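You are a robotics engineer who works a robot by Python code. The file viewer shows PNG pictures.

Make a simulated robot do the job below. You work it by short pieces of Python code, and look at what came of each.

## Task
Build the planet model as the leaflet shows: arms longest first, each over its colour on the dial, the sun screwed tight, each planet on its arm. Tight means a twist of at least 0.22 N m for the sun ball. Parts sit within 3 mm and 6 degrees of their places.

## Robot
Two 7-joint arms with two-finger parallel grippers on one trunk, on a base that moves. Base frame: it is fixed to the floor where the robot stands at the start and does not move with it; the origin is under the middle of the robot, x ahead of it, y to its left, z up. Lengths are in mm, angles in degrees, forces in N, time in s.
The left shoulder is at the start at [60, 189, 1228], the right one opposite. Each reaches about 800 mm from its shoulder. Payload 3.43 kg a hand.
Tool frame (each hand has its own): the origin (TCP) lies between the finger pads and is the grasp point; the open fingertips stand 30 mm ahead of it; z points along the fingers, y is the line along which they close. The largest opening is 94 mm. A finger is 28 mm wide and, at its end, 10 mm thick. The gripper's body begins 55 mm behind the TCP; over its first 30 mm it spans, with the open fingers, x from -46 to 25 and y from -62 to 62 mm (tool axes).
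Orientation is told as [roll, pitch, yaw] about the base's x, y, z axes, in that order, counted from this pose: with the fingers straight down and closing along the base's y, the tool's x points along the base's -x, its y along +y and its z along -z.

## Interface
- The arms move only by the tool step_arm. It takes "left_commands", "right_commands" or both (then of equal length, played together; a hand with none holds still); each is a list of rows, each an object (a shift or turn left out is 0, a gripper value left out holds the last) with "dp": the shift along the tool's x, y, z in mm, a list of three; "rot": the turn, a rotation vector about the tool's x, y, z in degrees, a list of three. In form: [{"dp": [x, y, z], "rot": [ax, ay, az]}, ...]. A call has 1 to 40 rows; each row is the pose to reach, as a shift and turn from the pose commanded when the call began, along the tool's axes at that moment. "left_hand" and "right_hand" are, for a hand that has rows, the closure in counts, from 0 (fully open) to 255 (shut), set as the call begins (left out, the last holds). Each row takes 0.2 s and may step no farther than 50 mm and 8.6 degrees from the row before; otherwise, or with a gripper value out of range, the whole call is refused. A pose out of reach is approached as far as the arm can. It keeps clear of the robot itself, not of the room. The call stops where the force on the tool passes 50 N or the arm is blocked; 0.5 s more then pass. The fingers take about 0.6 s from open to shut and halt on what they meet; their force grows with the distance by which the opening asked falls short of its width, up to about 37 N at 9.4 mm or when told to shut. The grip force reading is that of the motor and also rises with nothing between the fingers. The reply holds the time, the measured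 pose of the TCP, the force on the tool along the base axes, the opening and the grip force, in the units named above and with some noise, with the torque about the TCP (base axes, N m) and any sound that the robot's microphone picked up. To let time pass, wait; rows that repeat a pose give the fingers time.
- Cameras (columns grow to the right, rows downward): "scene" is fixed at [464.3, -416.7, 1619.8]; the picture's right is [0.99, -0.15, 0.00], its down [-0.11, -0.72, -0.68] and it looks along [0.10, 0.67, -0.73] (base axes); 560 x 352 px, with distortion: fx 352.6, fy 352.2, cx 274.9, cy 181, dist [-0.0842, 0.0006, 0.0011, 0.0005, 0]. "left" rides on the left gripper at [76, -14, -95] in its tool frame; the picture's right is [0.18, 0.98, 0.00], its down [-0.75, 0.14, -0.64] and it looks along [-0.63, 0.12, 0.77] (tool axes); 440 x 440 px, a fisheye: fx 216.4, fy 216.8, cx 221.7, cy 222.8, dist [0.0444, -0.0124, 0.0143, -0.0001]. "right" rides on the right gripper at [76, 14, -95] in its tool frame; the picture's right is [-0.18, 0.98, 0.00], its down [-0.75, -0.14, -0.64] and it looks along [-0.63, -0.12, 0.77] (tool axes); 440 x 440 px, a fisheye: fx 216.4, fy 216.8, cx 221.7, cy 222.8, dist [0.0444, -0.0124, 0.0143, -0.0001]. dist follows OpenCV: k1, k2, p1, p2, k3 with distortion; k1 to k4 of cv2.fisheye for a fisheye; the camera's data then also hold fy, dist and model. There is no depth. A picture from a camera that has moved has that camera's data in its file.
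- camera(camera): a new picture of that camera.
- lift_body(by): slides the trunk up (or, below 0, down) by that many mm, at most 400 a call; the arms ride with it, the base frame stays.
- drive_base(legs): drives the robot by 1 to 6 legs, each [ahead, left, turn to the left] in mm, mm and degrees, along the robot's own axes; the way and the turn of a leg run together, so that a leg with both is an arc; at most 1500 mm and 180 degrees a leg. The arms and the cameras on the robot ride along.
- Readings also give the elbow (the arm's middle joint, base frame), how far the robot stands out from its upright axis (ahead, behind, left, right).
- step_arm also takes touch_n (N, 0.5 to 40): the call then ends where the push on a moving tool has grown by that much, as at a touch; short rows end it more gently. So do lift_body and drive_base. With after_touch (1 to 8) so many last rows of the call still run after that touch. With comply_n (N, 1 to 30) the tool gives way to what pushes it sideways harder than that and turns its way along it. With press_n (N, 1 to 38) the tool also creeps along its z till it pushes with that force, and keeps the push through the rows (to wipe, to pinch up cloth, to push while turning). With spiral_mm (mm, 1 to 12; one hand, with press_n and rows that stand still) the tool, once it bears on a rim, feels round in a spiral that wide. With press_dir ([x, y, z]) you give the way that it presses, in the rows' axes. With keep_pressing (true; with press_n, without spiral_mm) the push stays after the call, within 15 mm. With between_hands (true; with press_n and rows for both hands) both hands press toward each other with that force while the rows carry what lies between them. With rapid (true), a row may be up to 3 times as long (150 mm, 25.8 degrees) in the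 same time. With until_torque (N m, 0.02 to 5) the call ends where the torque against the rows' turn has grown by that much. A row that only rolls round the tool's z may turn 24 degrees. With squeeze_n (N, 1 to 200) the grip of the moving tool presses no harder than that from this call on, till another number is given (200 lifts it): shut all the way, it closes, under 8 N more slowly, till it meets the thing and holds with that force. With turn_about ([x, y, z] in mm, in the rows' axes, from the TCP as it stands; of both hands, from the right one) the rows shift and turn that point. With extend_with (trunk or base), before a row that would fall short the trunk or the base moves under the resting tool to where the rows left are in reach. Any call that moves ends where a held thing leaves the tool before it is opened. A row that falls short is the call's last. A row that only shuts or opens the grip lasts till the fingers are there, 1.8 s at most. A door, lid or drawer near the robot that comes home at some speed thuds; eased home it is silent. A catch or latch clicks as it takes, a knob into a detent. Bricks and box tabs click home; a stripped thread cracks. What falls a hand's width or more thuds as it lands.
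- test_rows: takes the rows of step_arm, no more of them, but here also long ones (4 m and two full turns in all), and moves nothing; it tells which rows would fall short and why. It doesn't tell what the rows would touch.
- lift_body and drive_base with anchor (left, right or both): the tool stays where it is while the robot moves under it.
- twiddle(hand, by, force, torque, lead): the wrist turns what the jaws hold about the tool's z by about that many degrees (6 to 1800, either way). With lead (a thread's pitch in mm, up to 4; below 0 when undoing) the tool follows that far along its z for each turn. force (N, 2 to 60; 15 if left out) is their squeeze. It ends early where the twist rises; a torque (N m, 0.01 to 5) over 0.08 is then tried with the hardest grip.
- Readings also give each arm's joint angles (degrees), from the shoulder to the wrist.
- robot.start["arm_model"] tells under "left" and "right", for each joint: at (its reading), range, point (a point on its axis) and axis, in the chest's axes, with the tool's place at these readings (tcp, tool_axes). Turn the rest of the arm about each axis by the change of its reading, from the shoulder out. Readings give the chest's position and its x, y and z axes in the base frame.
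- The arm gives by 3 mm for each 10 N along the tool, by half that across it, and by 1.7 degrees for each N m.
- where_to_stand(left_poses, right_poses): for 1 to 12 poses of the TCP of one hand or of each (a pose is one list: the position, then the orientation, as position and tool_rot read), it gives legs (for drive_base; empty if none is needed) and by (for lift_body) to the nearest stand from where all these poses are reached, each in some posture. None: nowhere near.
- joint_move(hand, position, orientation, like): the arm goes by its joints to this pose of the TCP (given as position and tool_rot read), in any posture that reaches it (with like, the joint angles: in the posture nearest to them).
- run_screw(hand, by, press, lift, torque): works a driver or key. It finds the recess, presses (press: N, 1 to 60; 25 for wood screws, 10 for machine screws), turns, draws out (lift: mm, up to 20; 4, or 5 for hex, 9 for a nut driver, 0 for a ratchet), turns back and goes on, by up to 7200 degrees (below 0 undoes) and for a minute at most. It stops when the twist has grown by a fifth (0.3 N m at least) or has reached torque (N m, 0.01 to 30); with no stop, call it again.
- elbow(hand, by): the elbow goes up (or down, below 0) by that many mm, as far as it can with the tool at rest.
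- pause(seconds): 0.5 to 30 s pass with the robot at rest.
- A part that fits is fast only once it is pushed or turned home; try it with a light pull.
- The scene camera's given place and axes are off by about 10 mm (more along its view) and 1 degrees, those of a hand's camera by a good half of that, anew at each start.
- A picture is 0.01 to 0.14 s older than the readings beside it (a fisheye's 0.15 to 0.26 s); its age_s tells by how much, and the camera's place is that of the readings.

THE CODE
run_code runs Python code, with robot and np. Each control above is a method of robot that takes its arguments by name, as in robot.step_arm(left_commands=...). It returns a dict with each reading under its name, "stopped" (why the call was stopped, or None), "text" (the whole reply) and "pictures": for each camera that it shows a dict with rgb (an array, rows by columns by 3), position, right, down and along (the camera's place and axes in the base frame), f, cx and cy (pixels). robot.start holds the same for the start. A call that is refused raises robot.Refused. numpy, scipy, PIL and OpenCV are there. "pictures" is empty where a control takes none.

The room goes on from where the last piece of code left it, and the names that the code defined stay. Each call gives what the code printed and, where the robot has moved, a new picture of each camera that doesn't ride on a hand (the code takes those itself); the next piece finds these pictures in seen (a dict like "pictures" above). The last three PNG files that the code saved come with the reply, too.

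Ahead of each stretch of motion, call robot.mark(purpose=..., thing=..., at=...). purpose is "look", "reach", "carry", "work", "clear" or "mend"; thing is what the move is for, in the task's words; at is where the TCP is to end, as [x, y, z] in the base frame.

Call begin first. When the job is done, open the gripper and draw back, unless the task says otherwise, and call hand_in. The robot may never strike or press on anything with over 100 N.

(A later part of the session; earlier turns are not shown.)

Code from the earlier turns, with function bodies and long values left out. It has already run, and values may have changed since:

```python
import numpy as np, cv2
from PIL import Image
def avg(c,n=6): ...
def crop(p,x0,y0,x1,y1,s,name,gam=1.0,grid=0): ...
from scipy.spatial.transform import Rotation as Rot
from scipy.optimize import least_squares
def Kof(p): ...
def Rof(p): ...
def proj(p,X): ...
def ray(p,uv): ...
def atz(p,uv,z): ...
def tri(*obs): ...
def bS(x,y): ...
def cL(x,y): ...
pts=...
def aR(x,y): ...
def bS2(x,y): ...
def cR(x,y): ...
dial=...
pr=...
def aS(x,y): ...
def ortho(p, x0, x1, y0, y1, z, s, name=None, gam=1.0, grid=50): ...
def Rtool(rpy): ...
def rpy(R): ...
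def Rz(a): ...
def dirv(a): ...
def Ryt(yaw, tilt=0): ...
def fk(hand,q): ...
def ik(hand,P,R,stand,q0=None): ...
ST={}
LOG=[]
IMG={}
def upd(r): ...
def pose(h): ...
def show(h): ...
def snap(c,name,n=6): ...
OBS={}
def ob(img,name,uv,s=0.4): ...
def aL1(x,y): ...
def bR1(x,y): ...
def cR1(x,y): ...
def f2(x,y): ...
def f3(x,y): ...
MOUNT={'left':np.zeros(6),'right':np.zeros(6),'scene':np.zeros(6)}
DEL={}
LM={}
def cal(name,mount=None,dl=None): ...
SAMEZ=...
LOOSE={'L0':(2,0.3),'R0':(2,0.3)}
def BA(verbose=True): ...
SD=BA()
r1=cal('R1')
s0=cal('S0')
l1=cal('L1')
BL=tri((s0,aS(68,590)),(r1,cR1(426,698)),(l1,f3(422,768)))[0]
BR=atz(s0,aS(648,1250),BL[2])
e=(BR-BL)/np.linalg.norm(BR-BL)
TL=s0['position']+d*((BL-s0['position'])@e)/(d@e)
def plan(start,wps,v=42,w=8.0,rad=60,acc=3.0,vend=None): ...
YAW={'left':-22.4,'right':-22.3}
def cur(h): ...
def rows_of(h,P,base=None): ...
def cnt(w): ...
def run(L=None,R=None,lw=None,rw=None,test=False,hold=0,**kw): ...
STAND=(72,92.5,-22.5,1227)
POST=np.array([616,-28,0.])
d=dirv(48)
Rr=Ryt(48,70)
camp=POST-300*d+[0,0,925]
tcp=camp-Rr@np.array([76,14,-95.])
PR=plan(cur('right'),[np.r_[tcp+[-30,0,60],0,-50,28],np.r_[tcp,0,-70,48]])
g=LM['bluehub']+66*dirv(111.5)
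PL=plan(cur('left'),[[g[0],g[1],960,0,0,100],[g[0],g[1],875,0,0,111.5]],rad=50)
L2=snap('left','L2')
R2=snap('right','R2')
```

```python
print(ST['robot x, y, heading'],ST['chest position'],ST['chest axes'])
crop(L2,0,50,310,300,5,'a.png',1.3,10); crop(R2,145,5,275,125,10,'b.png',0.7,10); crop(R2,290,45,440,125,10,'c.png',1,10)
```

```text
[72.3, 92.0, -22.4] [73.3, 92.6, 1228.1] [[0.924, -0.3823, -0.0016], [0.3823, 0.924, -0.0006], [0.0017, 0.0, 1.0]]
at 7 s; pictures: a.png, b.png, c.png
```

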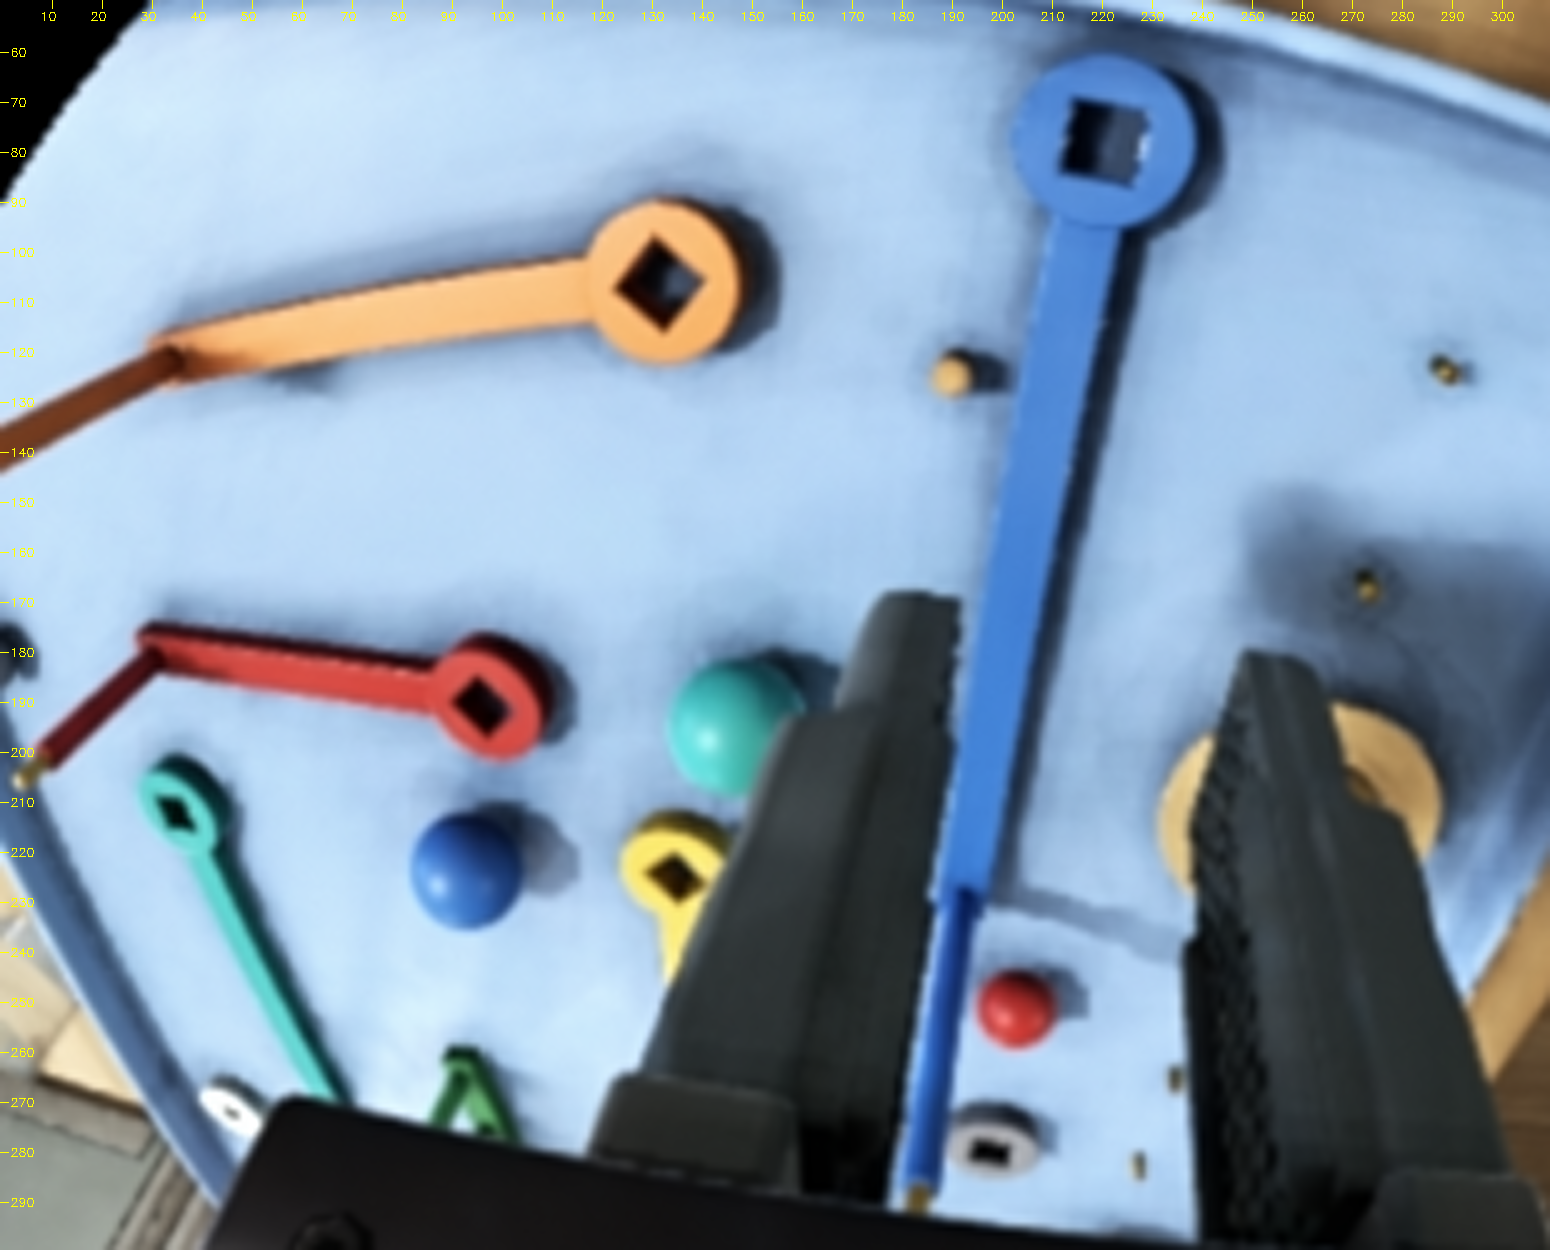

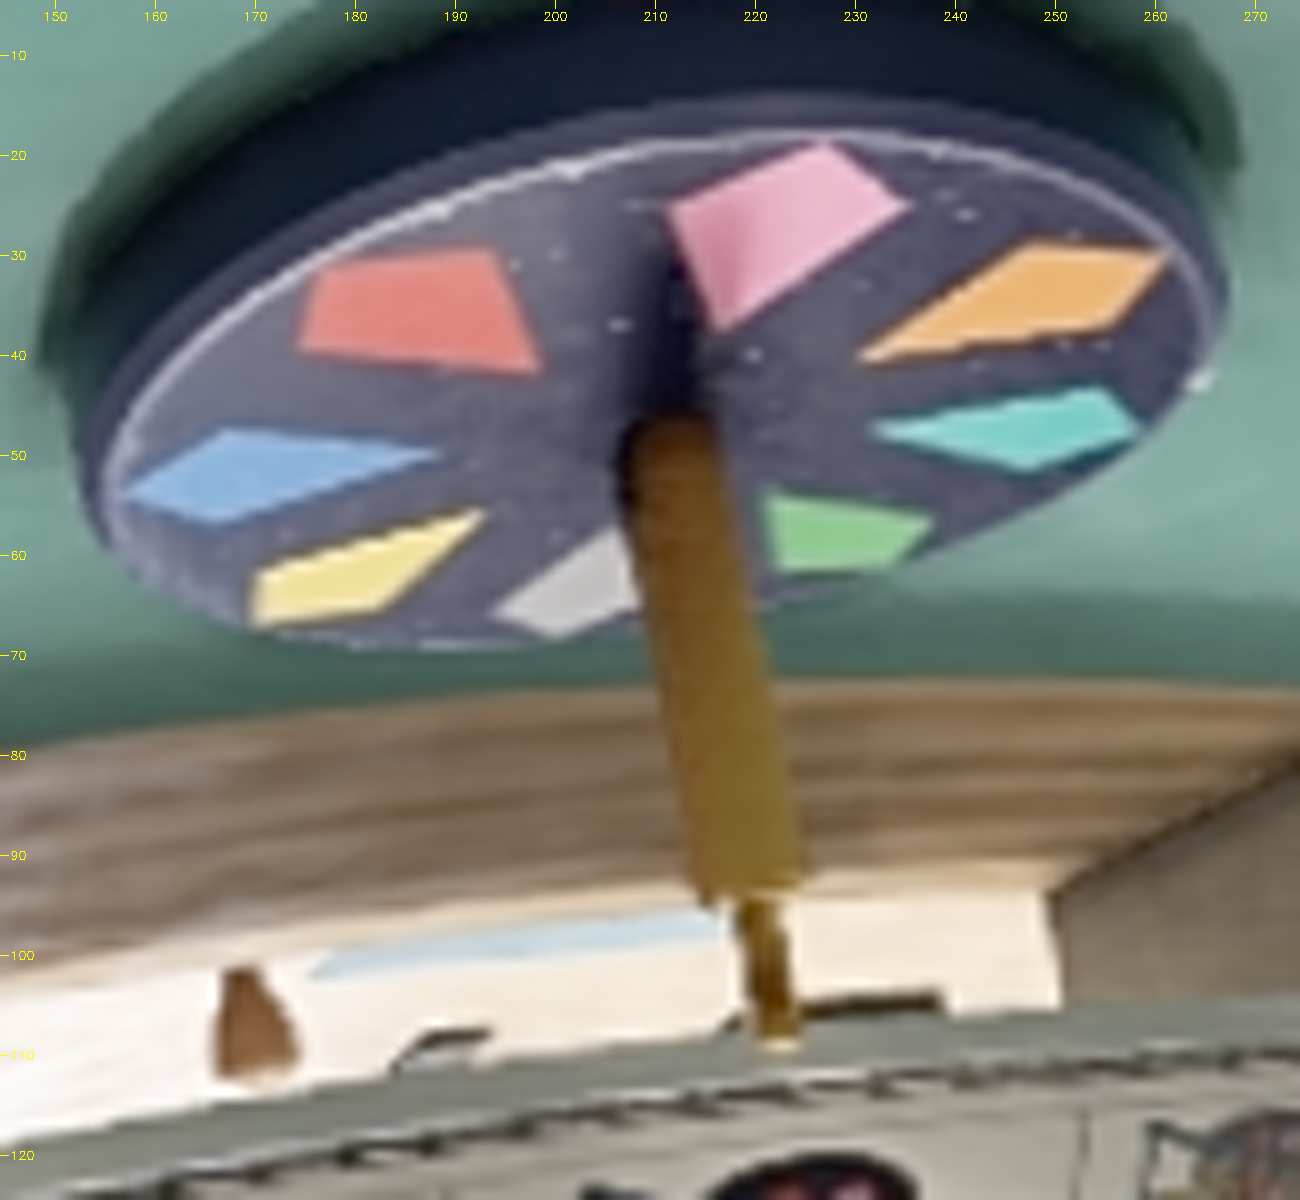

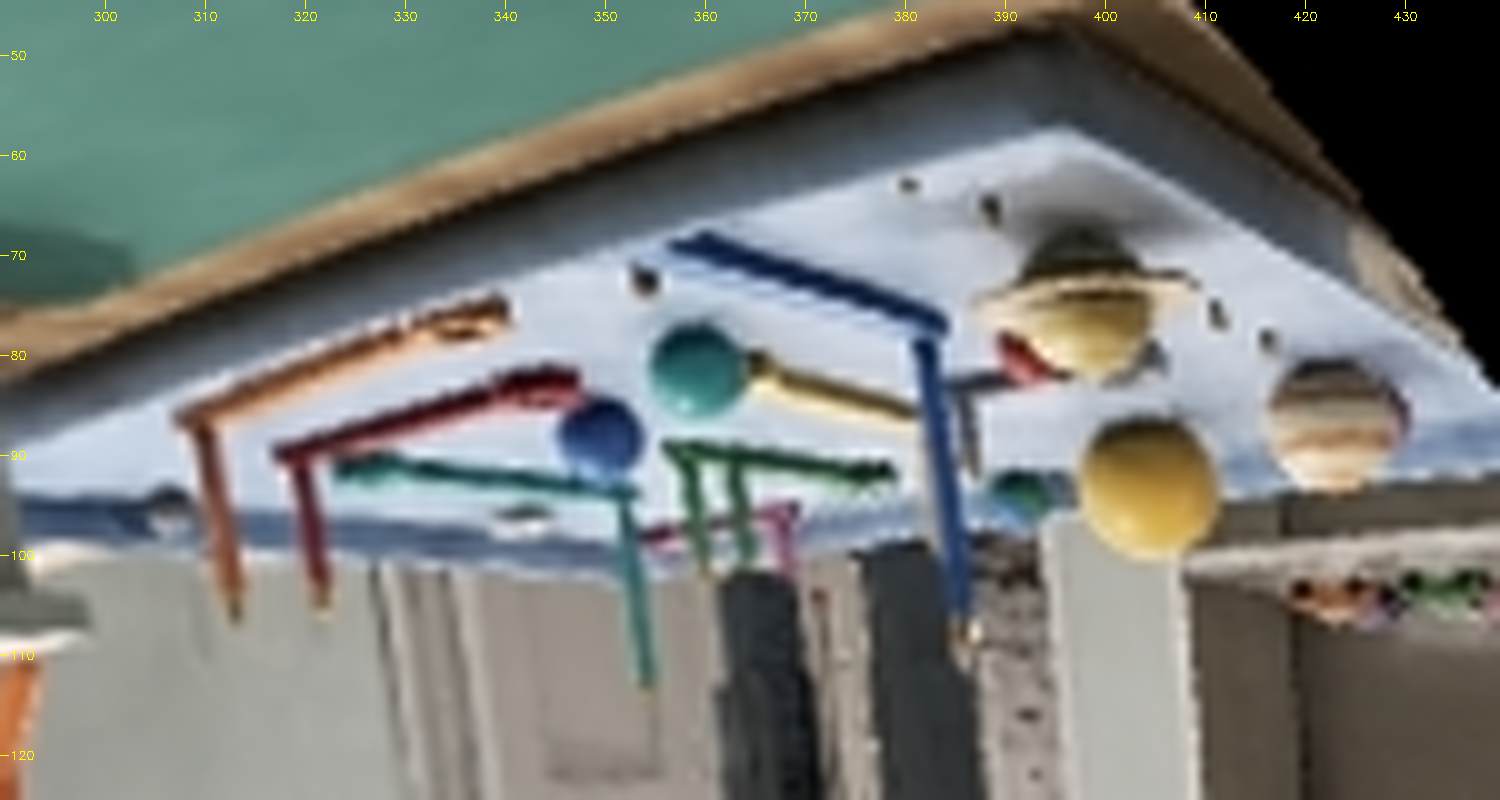

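```python
def mk(x0,y0,s): return lambda x,y:(x0+x/s-.5,y0+y/s-.5)
def obs(img,f,d,s=0.4):
    for k,xy in d.items(): ob(img,k,f(*xy),s)
f=mk(0,50,5)
obs('L2',f,{'bluehub':(1104,141),'orhub':(660,283),'redhub':(481,706),'tealhub':(176,812),'yelhub':(675,877),'greyhub':(990,1152),'nep':(466,871),'mars':(1016,1009),'washer':(232,1112)},0.35)
obs('L2',f,{'ura':(735,726),'redpin':(22,781),'pegBtop':(950,377),'peg6':(1445,370),'peg5':(1367,584),'peg4':(1175,1079),'peg3':(1139,1166)},0.7)
f=mk(145,5,10)
obs('R2',f,{'rd_o':(321,266),'rd_i':(543,375),'pk_o':(826,140),'pk_i':(718,334),'or_o':(1173,250),'or_i':(853,363),'tl_o':(1143,431),'tl_i':(866,431),'bl_o':(120,497),'bl_i':(450,454),'gr_o':(890,569),'gr_i':(764,491),'gy_o':(557,640),'ye_o':(250,627),'ye_i':(492,510),'top':(778,1046)},0.5)
obs('S0',bS2,{'ye_o':(846,540),'ye_i':(640,522)},0.6); obs('R0',aR,{'gr_i':(625,482)},0.6); obs('R1',bR1,{'gr_i':(652,527),'gy_o':(735,700)},0.8)
SAMEZ[1]+=['ye_o','ye_i','gr_i']
f=mk(290,45,10)
obs('R2',f,{'ura':(697,370),'nep':(599,438),'sun':(1150,489),'jup':(1337,425),'sat':(1088,300),'merc':(170,507)},0.4)
obs('R2',f,{'orpin':(236,625),'redpin':(324,620),'tealpin':(650,703),'bluepin':(968,660),'peg5':(991,207),'peg4':(1218,314),'peg3':(1269,340),'pegB':(645,280)},0.7)
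obs('R2',f3,{'mat3':(254,277),'mat4':(147,99)},0.6); obs('R1',f3,{'mat4':(523,706)},0.6); obs('L2',f3,{'mat1':(1183,247)},0.6); obs('L1',f3,{'mat4':(41,675)},0.8); SAMEZ[2].append('mat4')
del OBS[('S0','bluepin')]
SD=BA()
for n in SD: print('%-10s'%n,LM[n],SD[n])
def intool(name,uv,z):
    p=cal(name,dl=np.zeros(6)); o=p['Rt'].T@(p['position']-p['tcp']); d=p['Rt'].T@ray(p,uv); return o+d*(z-o[2])/d[2]
print([intool('L2',mk(0,50,5)(*xy),30) for xy in[(958,600),(1243,652)]],[intool('L1',f3(*xy),30) for xy in[(421,487),(886,572),(845,662)]])
```

```text
left [ 3.86 -2.21  8.77 -0.39  0.35 -0.93] sd [0.8  1.11 1.86 0.15 0.14 0.15]
right [ 5.39 -5.53 10.48 -0.4  -0.05  0.14] sd [1.78 2.09 1.28 0.15 0.16 0.13]
scene [ 11.37   3.33 -14.22  -0.29   0.56   0.53] sd [3.49 3.5  4.89 0.17 0.17 0.18]
L0 [ 1.82 -0.6   0.3  -0.04 -0.05 -0.03] rms 0.34 [('mat1', np.float64(1.0))]
L1 [-0.01 -0.02  0.26 -0.04 -0.03  0.02] rms 1.44 [('mat4', np.float64(9.6))]
L2 [-0.06 -0.08 -0.52 -0.07  0.02  0.01] rms 7.55 [('peg4', np.float64(24.6)), ('peg3', np.float64(17.5))]
R0 [ 0.42 -0.16 -0.34  0.02  0.04  0.08] rms 0.45 [('mat3', np.float64(1.6))]
R1 [-0.1   0.12  0.09  0.06  0.03  0.05] rms 3.83 [('gy_o', np.float64(3.1)), ('mat4', np.float64(17.2))]
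R2 [ 0.06  0.03  0.12  0.12 -0.04 -0.09] rms 5.49 [('peg5', np.float64(1.2)), ('peg4', np.float64(6.4)), ('peg3', np.float64(5.0)), ('mat3', np.float64(1.2)), ('mat4', np.float64(29.9))]
S0  rms 0.41 [('pinkpin', np.float64(1.3))]
bl_i       [638.23 -51.12 783.72] [1.35 1.93 1.22]
bl_o       [658.72 -89.95 783.72] [1.49 2.03 1.22]
bluebase   [463.48 463.62 772.39] [1.41 1.35 3.29]
bluehub    [523.27 310.56 778.4 ] [0.64 0.78 1.47]
bluepin    [464.09 464.29 865.85] [1.21 1.01 2.34]
earth      [455.15 767.12 783.42] [1.39 2.76 3.77]
gr_i       [633.7    2.94 783.68] [1.42 1.9  1.22]
gr_o       [647.    44.44 783.74] [1.39 1.84 1.22]
greenbase  [552.63 647.67 775.57] [2.23 2.29 4.32]
greenhub   [514.59 721.89 778.36] [1.17 1.31 1.48]
greenpin   [553.56 647.   821.03] [2.05 1.63 2.94]
greybase   [459.34 567.9  774.47] [1.6  1.56 4.1 ]
greyhub    [409.86 549.43 778.3 ] [0.77 0.8  1.47]
greypin    [461.75 569.55 804.53] [1.99 1.19 3.71]
gy_i       [650.16 -12.36 783.68] [1.46 1.88 1.22]
gy_o       [690.58   8.9  783.73] [1.56 1.87 1.22]
jup        [345.42 588.8  790.81] [0.88 0.89 1.77]
mars       [435.56 488.2  778.93] [0.66 0.71 1.56]
mat1       [393.21 202.81 766.11] [0.83 1.2  1.44]
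mat2       [658.32 303.09 766.11] [1.45 1.34 1.46]
mat3       [ 829.18 -148.36  766.08] [2.56 2.33 1.45]
mat4       [ 596.87 -223.17  766.22] [12.25  2.49  1.46]
merc       [740.92 542.92 778.62] [1.54 1.25 1.93]
moon       [477.89 686.44 779.65] [1.73 1.79 3.82]
moonbase   [565.81 622.95 774.2 ] [2.19 2.06 4.03]
moonpin    [565.3  622.32 821.08] [2.15 1.51 3.02]
nep        [575.86 520.23 783.62] [0.77 0.89 1.58]
or_i       [596.99 -16.55 783.72] [1.17 1.84 1.22]
or_o       [554.3   -3.45 783.64] [1.03 1.82 1.22]
orbase     [677.78 427.78 773.79] [2.24 1.73 3.07]
orhub      [577.12 368.06 778.36] [0.69 0.71 1.47]
orpin      [677.59 427.84 838.72] [1.56 1.43 2.01]
peg1       [309.65 681.25 773.94] [1.14 1.17 1.41]
peg2       [365.23 537.27 773.92] [0.87 0.86 1.41]
peg3       [380.8  496.23 774.02] [0.83 0.92 1.41]
peg4       [399.02 450.08 774.01] [0.77 0.88 1.41]
peg5       [436.11 350.94 773.86] [0.66 0.83 1.41]
peg6       [452.04 309.09 773.89] [0.66 0.88 1.4 ]
pegB       [523.86 357.93 774.12] [0.77 0.88 1.56]
pinkbase   [556.22 795.42 774.26] [2.9  4.64 5.8 ]
pinkhub    [621.17 824.91 778.37] [1.6  1.86 1.48]
pinkpin    [559.1  795.61 809.49] [2.48 2.85 3.5 ]
pk_i       [598.9  -38.13 783.65] [1.19 1.89 1.22]
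pk_o       [559.28 -59.21 783.63] [1.09 1.95 1.21]
rd_i       [616.21 -52.73 783.69] [1.27 1.93 1.22]
rd_o       [602.77 -94.86 783.68] [1.29 2.03 1.21]
redbase    [677.04 508.53 774.82] [2.45 1.77 3.35]
redhub     [583.34 472.9  778.37] [0.73 0.76 1.47]
redpin     [675.56 508.49 829.79] [1.38 1.31 1.81]
sat        [418.44 398.05 786.  ] [0.69 0.87 1.49]
sun        [405.02 677.83 793.48] [0.99 1.17 1.87]
tealbase   [604.05 695.74 774.86] [2.8  2.9  4.63]
tealhub    [668.93 561.36 778.38] [1.06 1.05 1.48]
tealpin    [606.16 695.65 856.48] [1.97 1.81 2.44]
tl_i       [611.42   0.85 783.71] [1.2  1.79 1.22]
tl_o       [590.46  39.07 783.69] [1.16 1.79 1.22]
top        [624.45 -25.52 873.59] [1.19 1.85 1.51]
ura        [528.82 442.88 782.87] [0.69 0.78 1.55]
venus      [325.72 639.86 780.78] [1.03 1.09 2.08]
washer     [655.75 725.51 777.21] [1.38 1.67 1.91]
ye_i       [651.37 -34.07 783.7 ] [1.63 2.07 1.22]
ye_o       [695.32 -47.17 783.71] [1.92 2.11 1.22]
yelbase    [479.04 619.79 772.6 ] [1.69 1.95 4.27]
yelhub     [526.3  495.51 778.36] [0.65 0.74 1.47]
yelpin     [479.71 619.59 846.08] [1.57 1.31 2.68]
[array([ 11.18, -15.3 ,  30.  ]), array([11.2 , 20.44, 30.  ])] [array([ 14.33, -51.24,  30.  ]), array([13.76, 48.68, 30.  ]), array([-12.29,  48.82,  30.  ])]
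at 7 s; pictures: none, as the robot has not moved
```

```python
for i in ('L2','R2'):
    OBS[(i,'peg2')]=OBS[(i,'peg3')]; OBS[(i,'peg3')]=OBS[(i,'peg4')]; del OBS[(i,'peg4')]
del OBS[('R2','mat4')], OBS[('R1','gy_o')]
SD=BA()
for n in ['bluehub','bluebase','bluepin','pegB','top','mat1','or_o','ye_o']: print('%-10s'%n,LM[n],SD[n])
print([intool('L2',mk(0,50,5)(*xy),30) for xy in[(958,600),(1243,652)]],[intool('L1',f3(*xy),30) for xy in[(421,487),(886,572),(845,662)]])
l2=cal('L2'); ortho(l2,440,600,280,480,LM['bluehub'][2],7,'a.png',1.3,10)
crop(L2,160,150,300,300,8,'b.png',0.6,10)
```

```text
left [ 3.16 -4.   10.46 -0.52  0.32 -0.71] sd [0.74 1.09 1.77 0.14 0.13 0.14]
right [ 4.62 -4.54 10.35 -0.24 -0.18  0.14] sd [1.71 2.02 1.24 0.14 0.15 0.12]
scene [  7.9    3.82 -15.25  -0.34   0.76   0.54] sd [3.35 3.46 4.72 0.17 0.17 0.17]
L0 [ 1.8  -0.07  0.26 -0.06 -0.03  0.03] rms 0.34 []
L1 [ 0.04 -0.    0.25 -0.   -0.03  0.01] rms 0.27 [('mat4', np.float64(1.1))]
L2 [ 0.01 -0.09 -0.5  -0.03  0.01  0.01] rms 0.23 []
R0 [-0.08 -0.09 -0.34 -0.02  0.01  0.11] rms 0.37 [('mat3', np.float64(1.2))]
R1 [-0.11 -0.02  0.12  0.    0.04  0.04] rms 0.38 []
R2 [-0.02  0.14  0.09  0.09  0.01 -0.01] rms 0.39 [('bluepin', np.float64(1.1))]
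S0  rms 0.39 [('pinkpin', np.float64(1.4))]
bluehub    [523.61 310.77 776.38] [0.62 0.74 1.38]
bluebase   [463.93 463.59 770.05] [1.41 1.34 3.28]
bluepin    [464.05 464.14 864.29] [1.22 1.01 2.41]
pegB       [524.02 357.77 772.16] [0.77 0.86 1.5 ]
top        [623.9  -27.25 873.32] [1.16 1.79 1.46]
mat1       [392.84 203.05 762.95] [0.8  1.15 1.38]
or_o       [553.74  -5.19 783.46] [0.99 1.75 1.17]
ye_o       [694.49 -49.06 783.53] [1.85 2.05 1.17]
[array([ 12.38, -15.79,  30.  ]), array([12.24, 19.26, 30.  ])] [array([ 15.67, -51.06,  30.  ]), array([14.67, 46.92, 30.  ]), array([-10.93,  47.01,  30.  ])]
at 7 s; pictures: a.png, b.png
```

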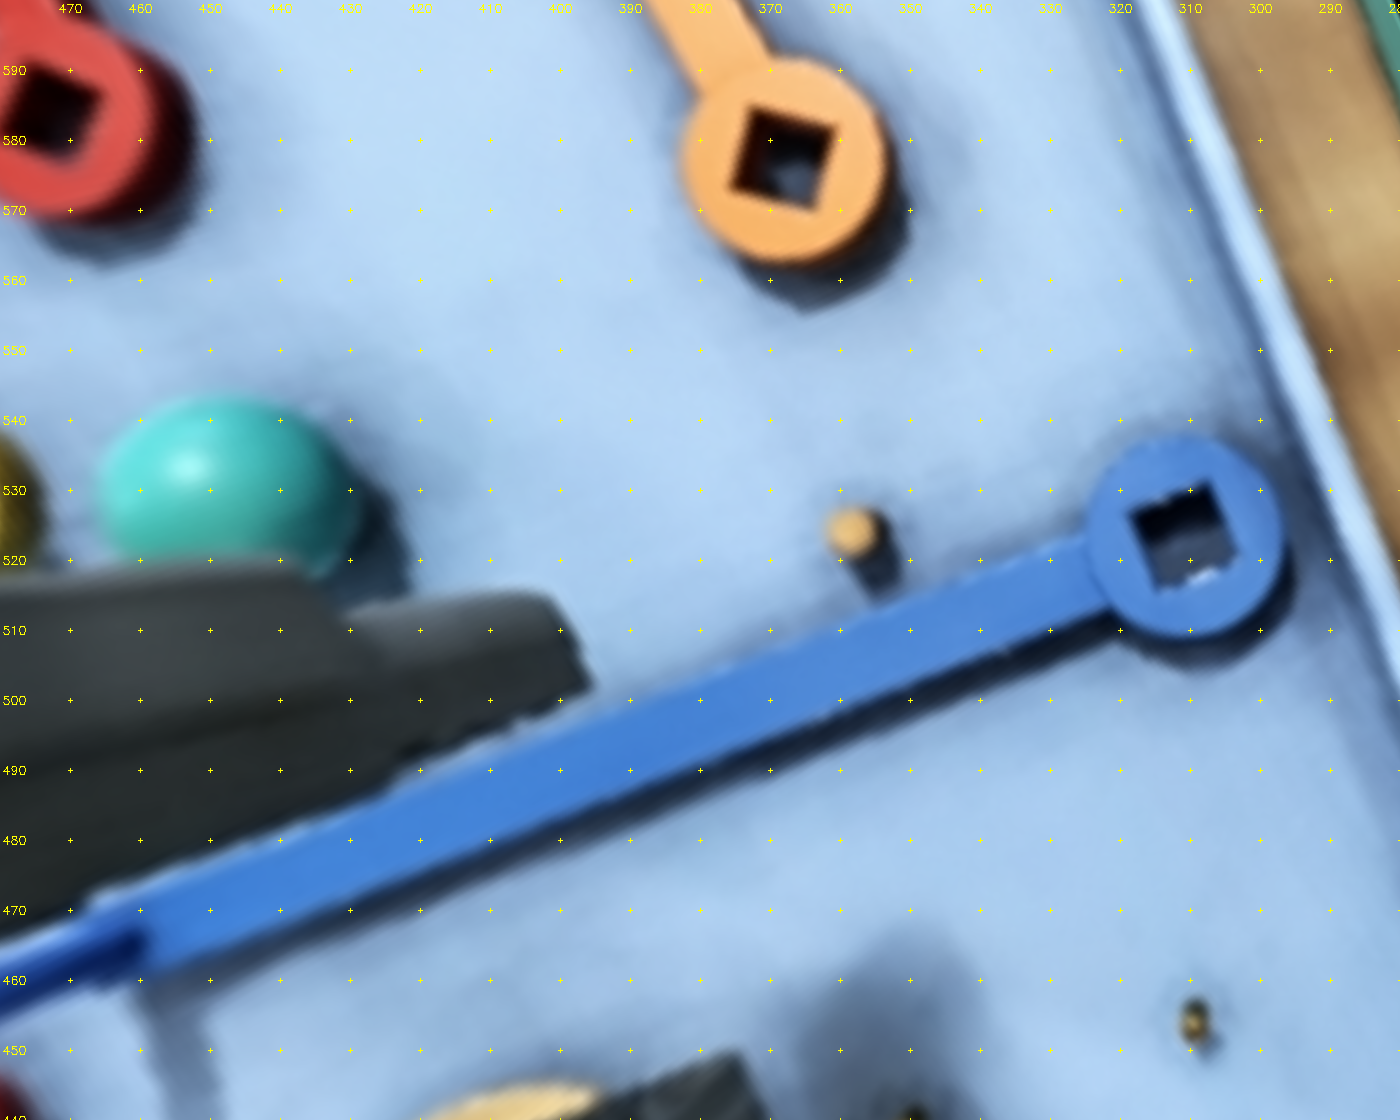

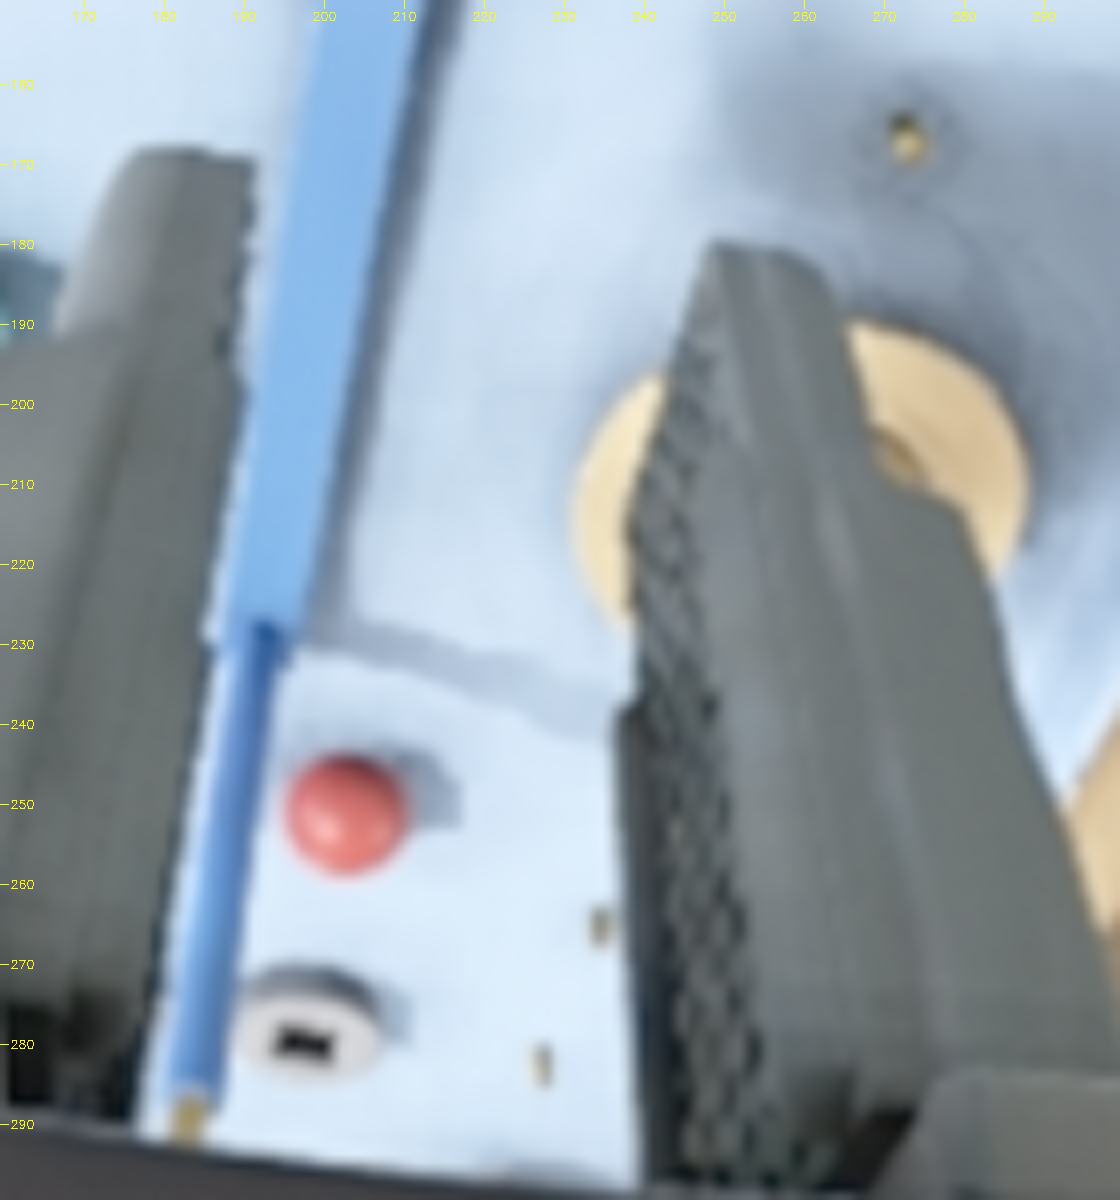

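```python
def toolcam(name):
    p=cal(name,dl=np.zeros(6)); q=dict(p); R=p['Rt'].T@Rof(p)
    q.update(position=p['Rt'].T@(p['position']-p['tcp']),right=R[:,0],down=R[:,1],along=R[:,2]); return q
def planeview(p,o,eu,ev,u0,u1,v0,v1,s,gam=1.0,grid=10):
    us=np.arange(u0,u1,1/s); vs=np.arange(v0,v1,1/s); V,U=np.meshgrid(vs,us,indexing='ij')
    X=np.array(o,float)+U.reshape(-1,1)*np.array(eu,float)+V.reshape(-1,1)*np.array(ev,float)
    uv=proj(p,X).reshape(*U.shape,2).astype(np.float32)
    im=cv2.remap(np.asarray(p['rgb'],np.float32),uv[...,0],uv[...,1],cv2.INTER_CUBIC)
    im=np.ascontiguousarray((255*(np.clip(im,0,255)/255)**gam).astype(np.uint8))
    if grid:
        for v in np.arange(np.ceil(v0/grid)*grid,v1,grid):
            r=int(round((v-v0)*s)); cv2.putText(im,'%g'%v,(2,r+4),0,0.4,(255,255,0),1)
            for u in np.arange(np.ceil(u0/grid)*grid,u1,grid): cv2.drawMarker(im,(int(round((u-u0)*s)),r),(255,255,0),cv2.MARKER_CROSS,5,1)
        for u in np.arange(np.ceil(u0/grid)*grid,u1,grid): cv2.putText(im,'%g'%u,(int(round((u-u0)*s))-10,12),0,0.4,(255,255,0),1)
    return im
def save(ims,name,ax=0): Image.fromarray(np.concatenate(ims,ax)).save(name)
save([planeview(toolcam(n),[14,0,0],[0,1,0],[0,0,1],-85,85,-65,45,6,0.6) for n in('L1','L2')],'a.png')
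save([planeview(toolcam(n),[14,0,0],[0,1,0],[0,0,1],-85,85,-65,45,6,0.6) for n in('R1','R2')],'b.png')
print(toolcam('L1')['position'],toolcam('L2')['position'],toolcam('R1')['position'],toolcam('R2')['position'])
```

```text
[ 75.09 -12.81 -85.29] [ 72.18  -9.09 -86.17] [ 72.92  16.46 -84.16] [ 72.02  17.27 -84.45]
at 7 s; pictures: a.png, b.png
```

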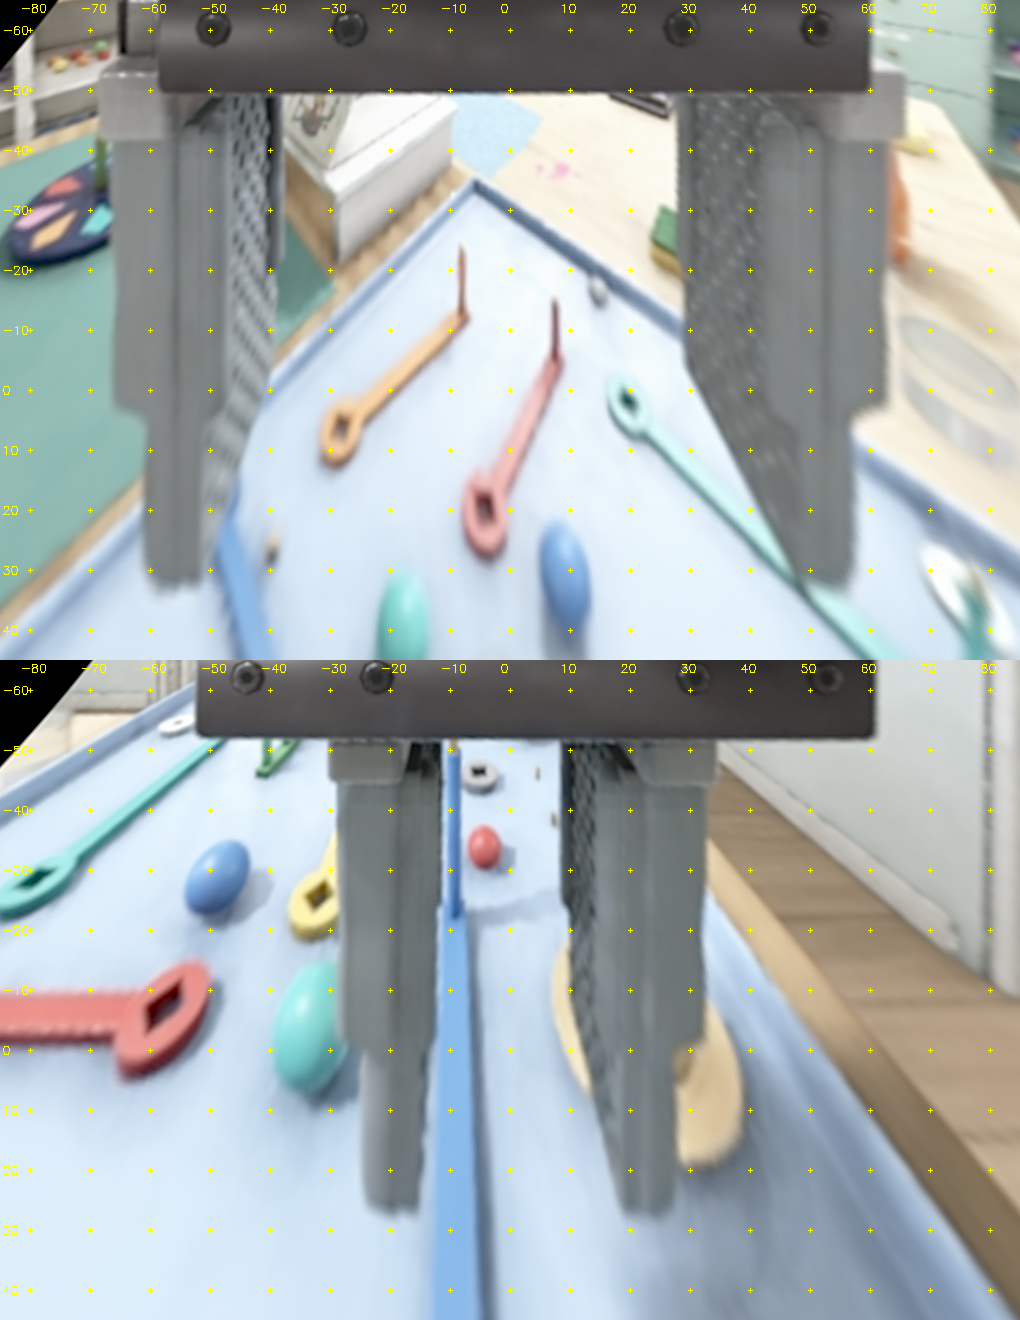

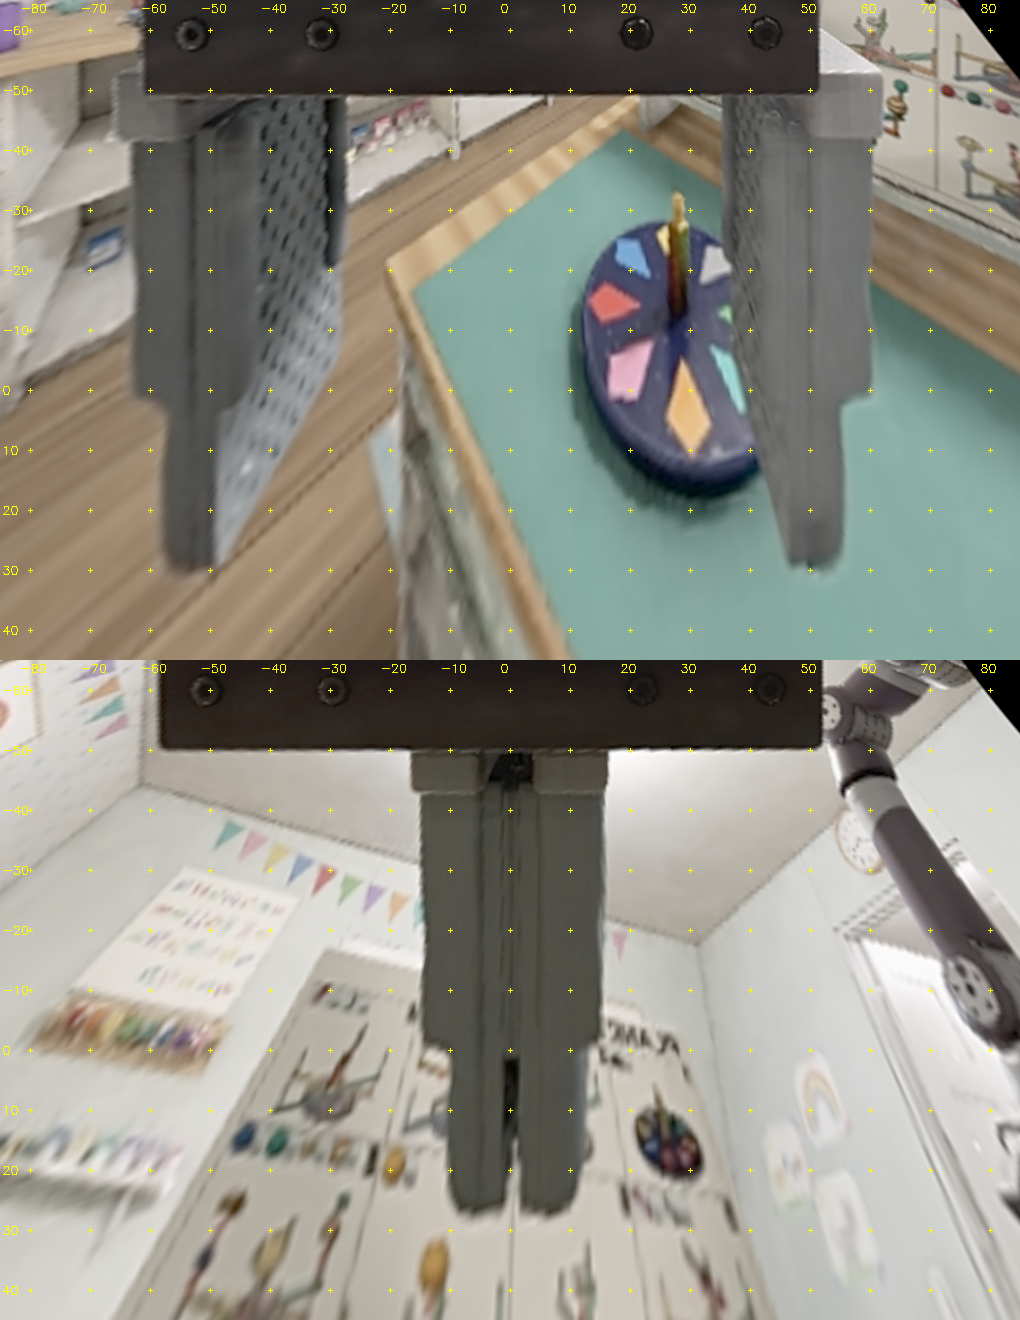

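```python
for n,p in IMG.items():
    if p['cam']=='scene': continue
    Rn=p['Rt'].T@Rof(p)
    print(n,p['Rt'].T@(p['position']-p['tcp']),'world diff',p['position']-(p['tcp']+p['Rt']@np.array([76,-14 if p['cam']=='left' else 14,-95.])),(Rn*1000).T.ravel().round(0))
for l in LOG:
    for h in('left','right'):
        a,B,_=fk(h,np.array(l[h+'_joint angles'])); C=np.array(l['chest axes']).T
        print(h,l['time'],np.array(l[h+'_position'])-(np.array(l['chest position'])+C@a),np.array(l[h+'_tool_rot'])-rpy(C@B))
r=robot.camera(camera='left'); print(r['taken'],r['text'],r['pictures']['left']['position'])
```

```text
L0 [ 77.8 -15.4 -94.2] world diff [-1.8 -1.4 -0.8] [ 182.  983.    0. -755.  140. -641. -630.  117.  768.]
R0 [ 76.36  13.24 -94.39] world diff [-0.37 -0.77 -0.61] [-185.  983.   -0. -753. -142. -643. -632. -119.  766.]
L1 [ 78.11 -16.6  -95.87] world diff [-2.93 -1.6   0.89] [ 182.  983.   -2. -753.  138. -643. -632.  118.  766.]
R1 [ 76.88  12.52 -95.01] world diff [-1.38 -1.04  0.02] [-187.  982.    1. -753. -143. -642. -630. -121.  767.]
L2 [ 75.16 -12.88 -96.76] world diff [-1.36  0.37  1.75] [ 186.  983.   -1. -755.  142. -641. -629.  120.  768.]
R2 [ 75.97  13.3  -95.29] world diff [ 0.34 -0.67  0.12] [-184.  983.   -1. -753. -142. -642. -631. -118.  767.]
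left 0.0 [ 0.86  1.16 -1.65] [-0.09  0.03 -0.01]
right 0.0 [0.34 2.23 0.11] [-0.14  0.06  0.09]
left 2.0 [ 3.26  1.48 -1.03] [-0.09  0.08  0.06]
right 2.0 [ 2.33  3.09 -0.02] [-0.16  0.06  0.18]
left 7.3 [-0.13 -0.65 -2.95] [ 0.1  -0.01 -0.02]
right 7.3 [-0.95  0.5  -1.64] [-0.32  0.08  0.21]
 taken [531.  301.1 973.6]
at 7 s; pictures: none, as the robot has not moved
```

```python
for i in range(3):
    r=upd(robot.pause(seconds=0.5))
    pl=robot.camera(camera='left')['pictures']['left']; prr=robot.camera(camera='right')['pictures']['right']
    print(r['left_position'],r['left_tool_rot'],pl['position'],pl['along']*1000,pl['right']*1000,'|',r['right_position'],prr['position'],r['chest position'],r['left_joint angles'],r['left_force'],r['robot x, y, heading'])
print(L2['along']*1000,L2['right']*1000,R2['position'])
```

```text
[491.9, 366.5, 876.7] [-0.1, 0.0, 111.4] [531.1 301.1 973.5] [-339.4  543.  -768. ] [-847.  -531.7   -1.5] | [499.1, -177.1, 963.2] [ 411.6 -253.8  924.6] [73.4, 92.6, 1228.1] [45.5, 42.6, 32.5, 102.3, 2.1, 2.4, 86.3] [0.1, -0.8, 0.2] [72.3, 92.0, -22.4]
[491.9, 366.5, 876.7] [-0.1, 0.0, 111.4] [531.1 301.1 973.5] [-339.4  543.  -768. ] [-846.9 -531.8   -1.5] | [499.1, -177.2, 963.3] [ 411.6 -253.8  924.7] [73.4, 92.6, 1228.1] [45.5, 42.6, 32.5, 102.3, 2.1, 2.4, 86.3] [-0.2, 0.6, 0.2] [72.3, 92.0, -22.4]
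[491.9, 366.5, 876.7] [-0.1, 0.0, 111.4] [531.1 301.1 973.5] [-339.4  543.  -768.1] [-846.9 -531.8   -1.6] | [499.1, -177.1, 963.3] [ 411.6 -253.8  924.7] [73.4, 92.6, 1228.1] [45.5, 42.6, 32.5, 102.3, 2.1, 2.4, 86.3] [0.0, -0.5, 0.4] [72.3, 92.0, -22.4]
[-339.   543.2 -768.1] [-847.1 -531.5   -2. ] [ 411.5 -253.9  924.7]
at 9 s; pictures: scene
```

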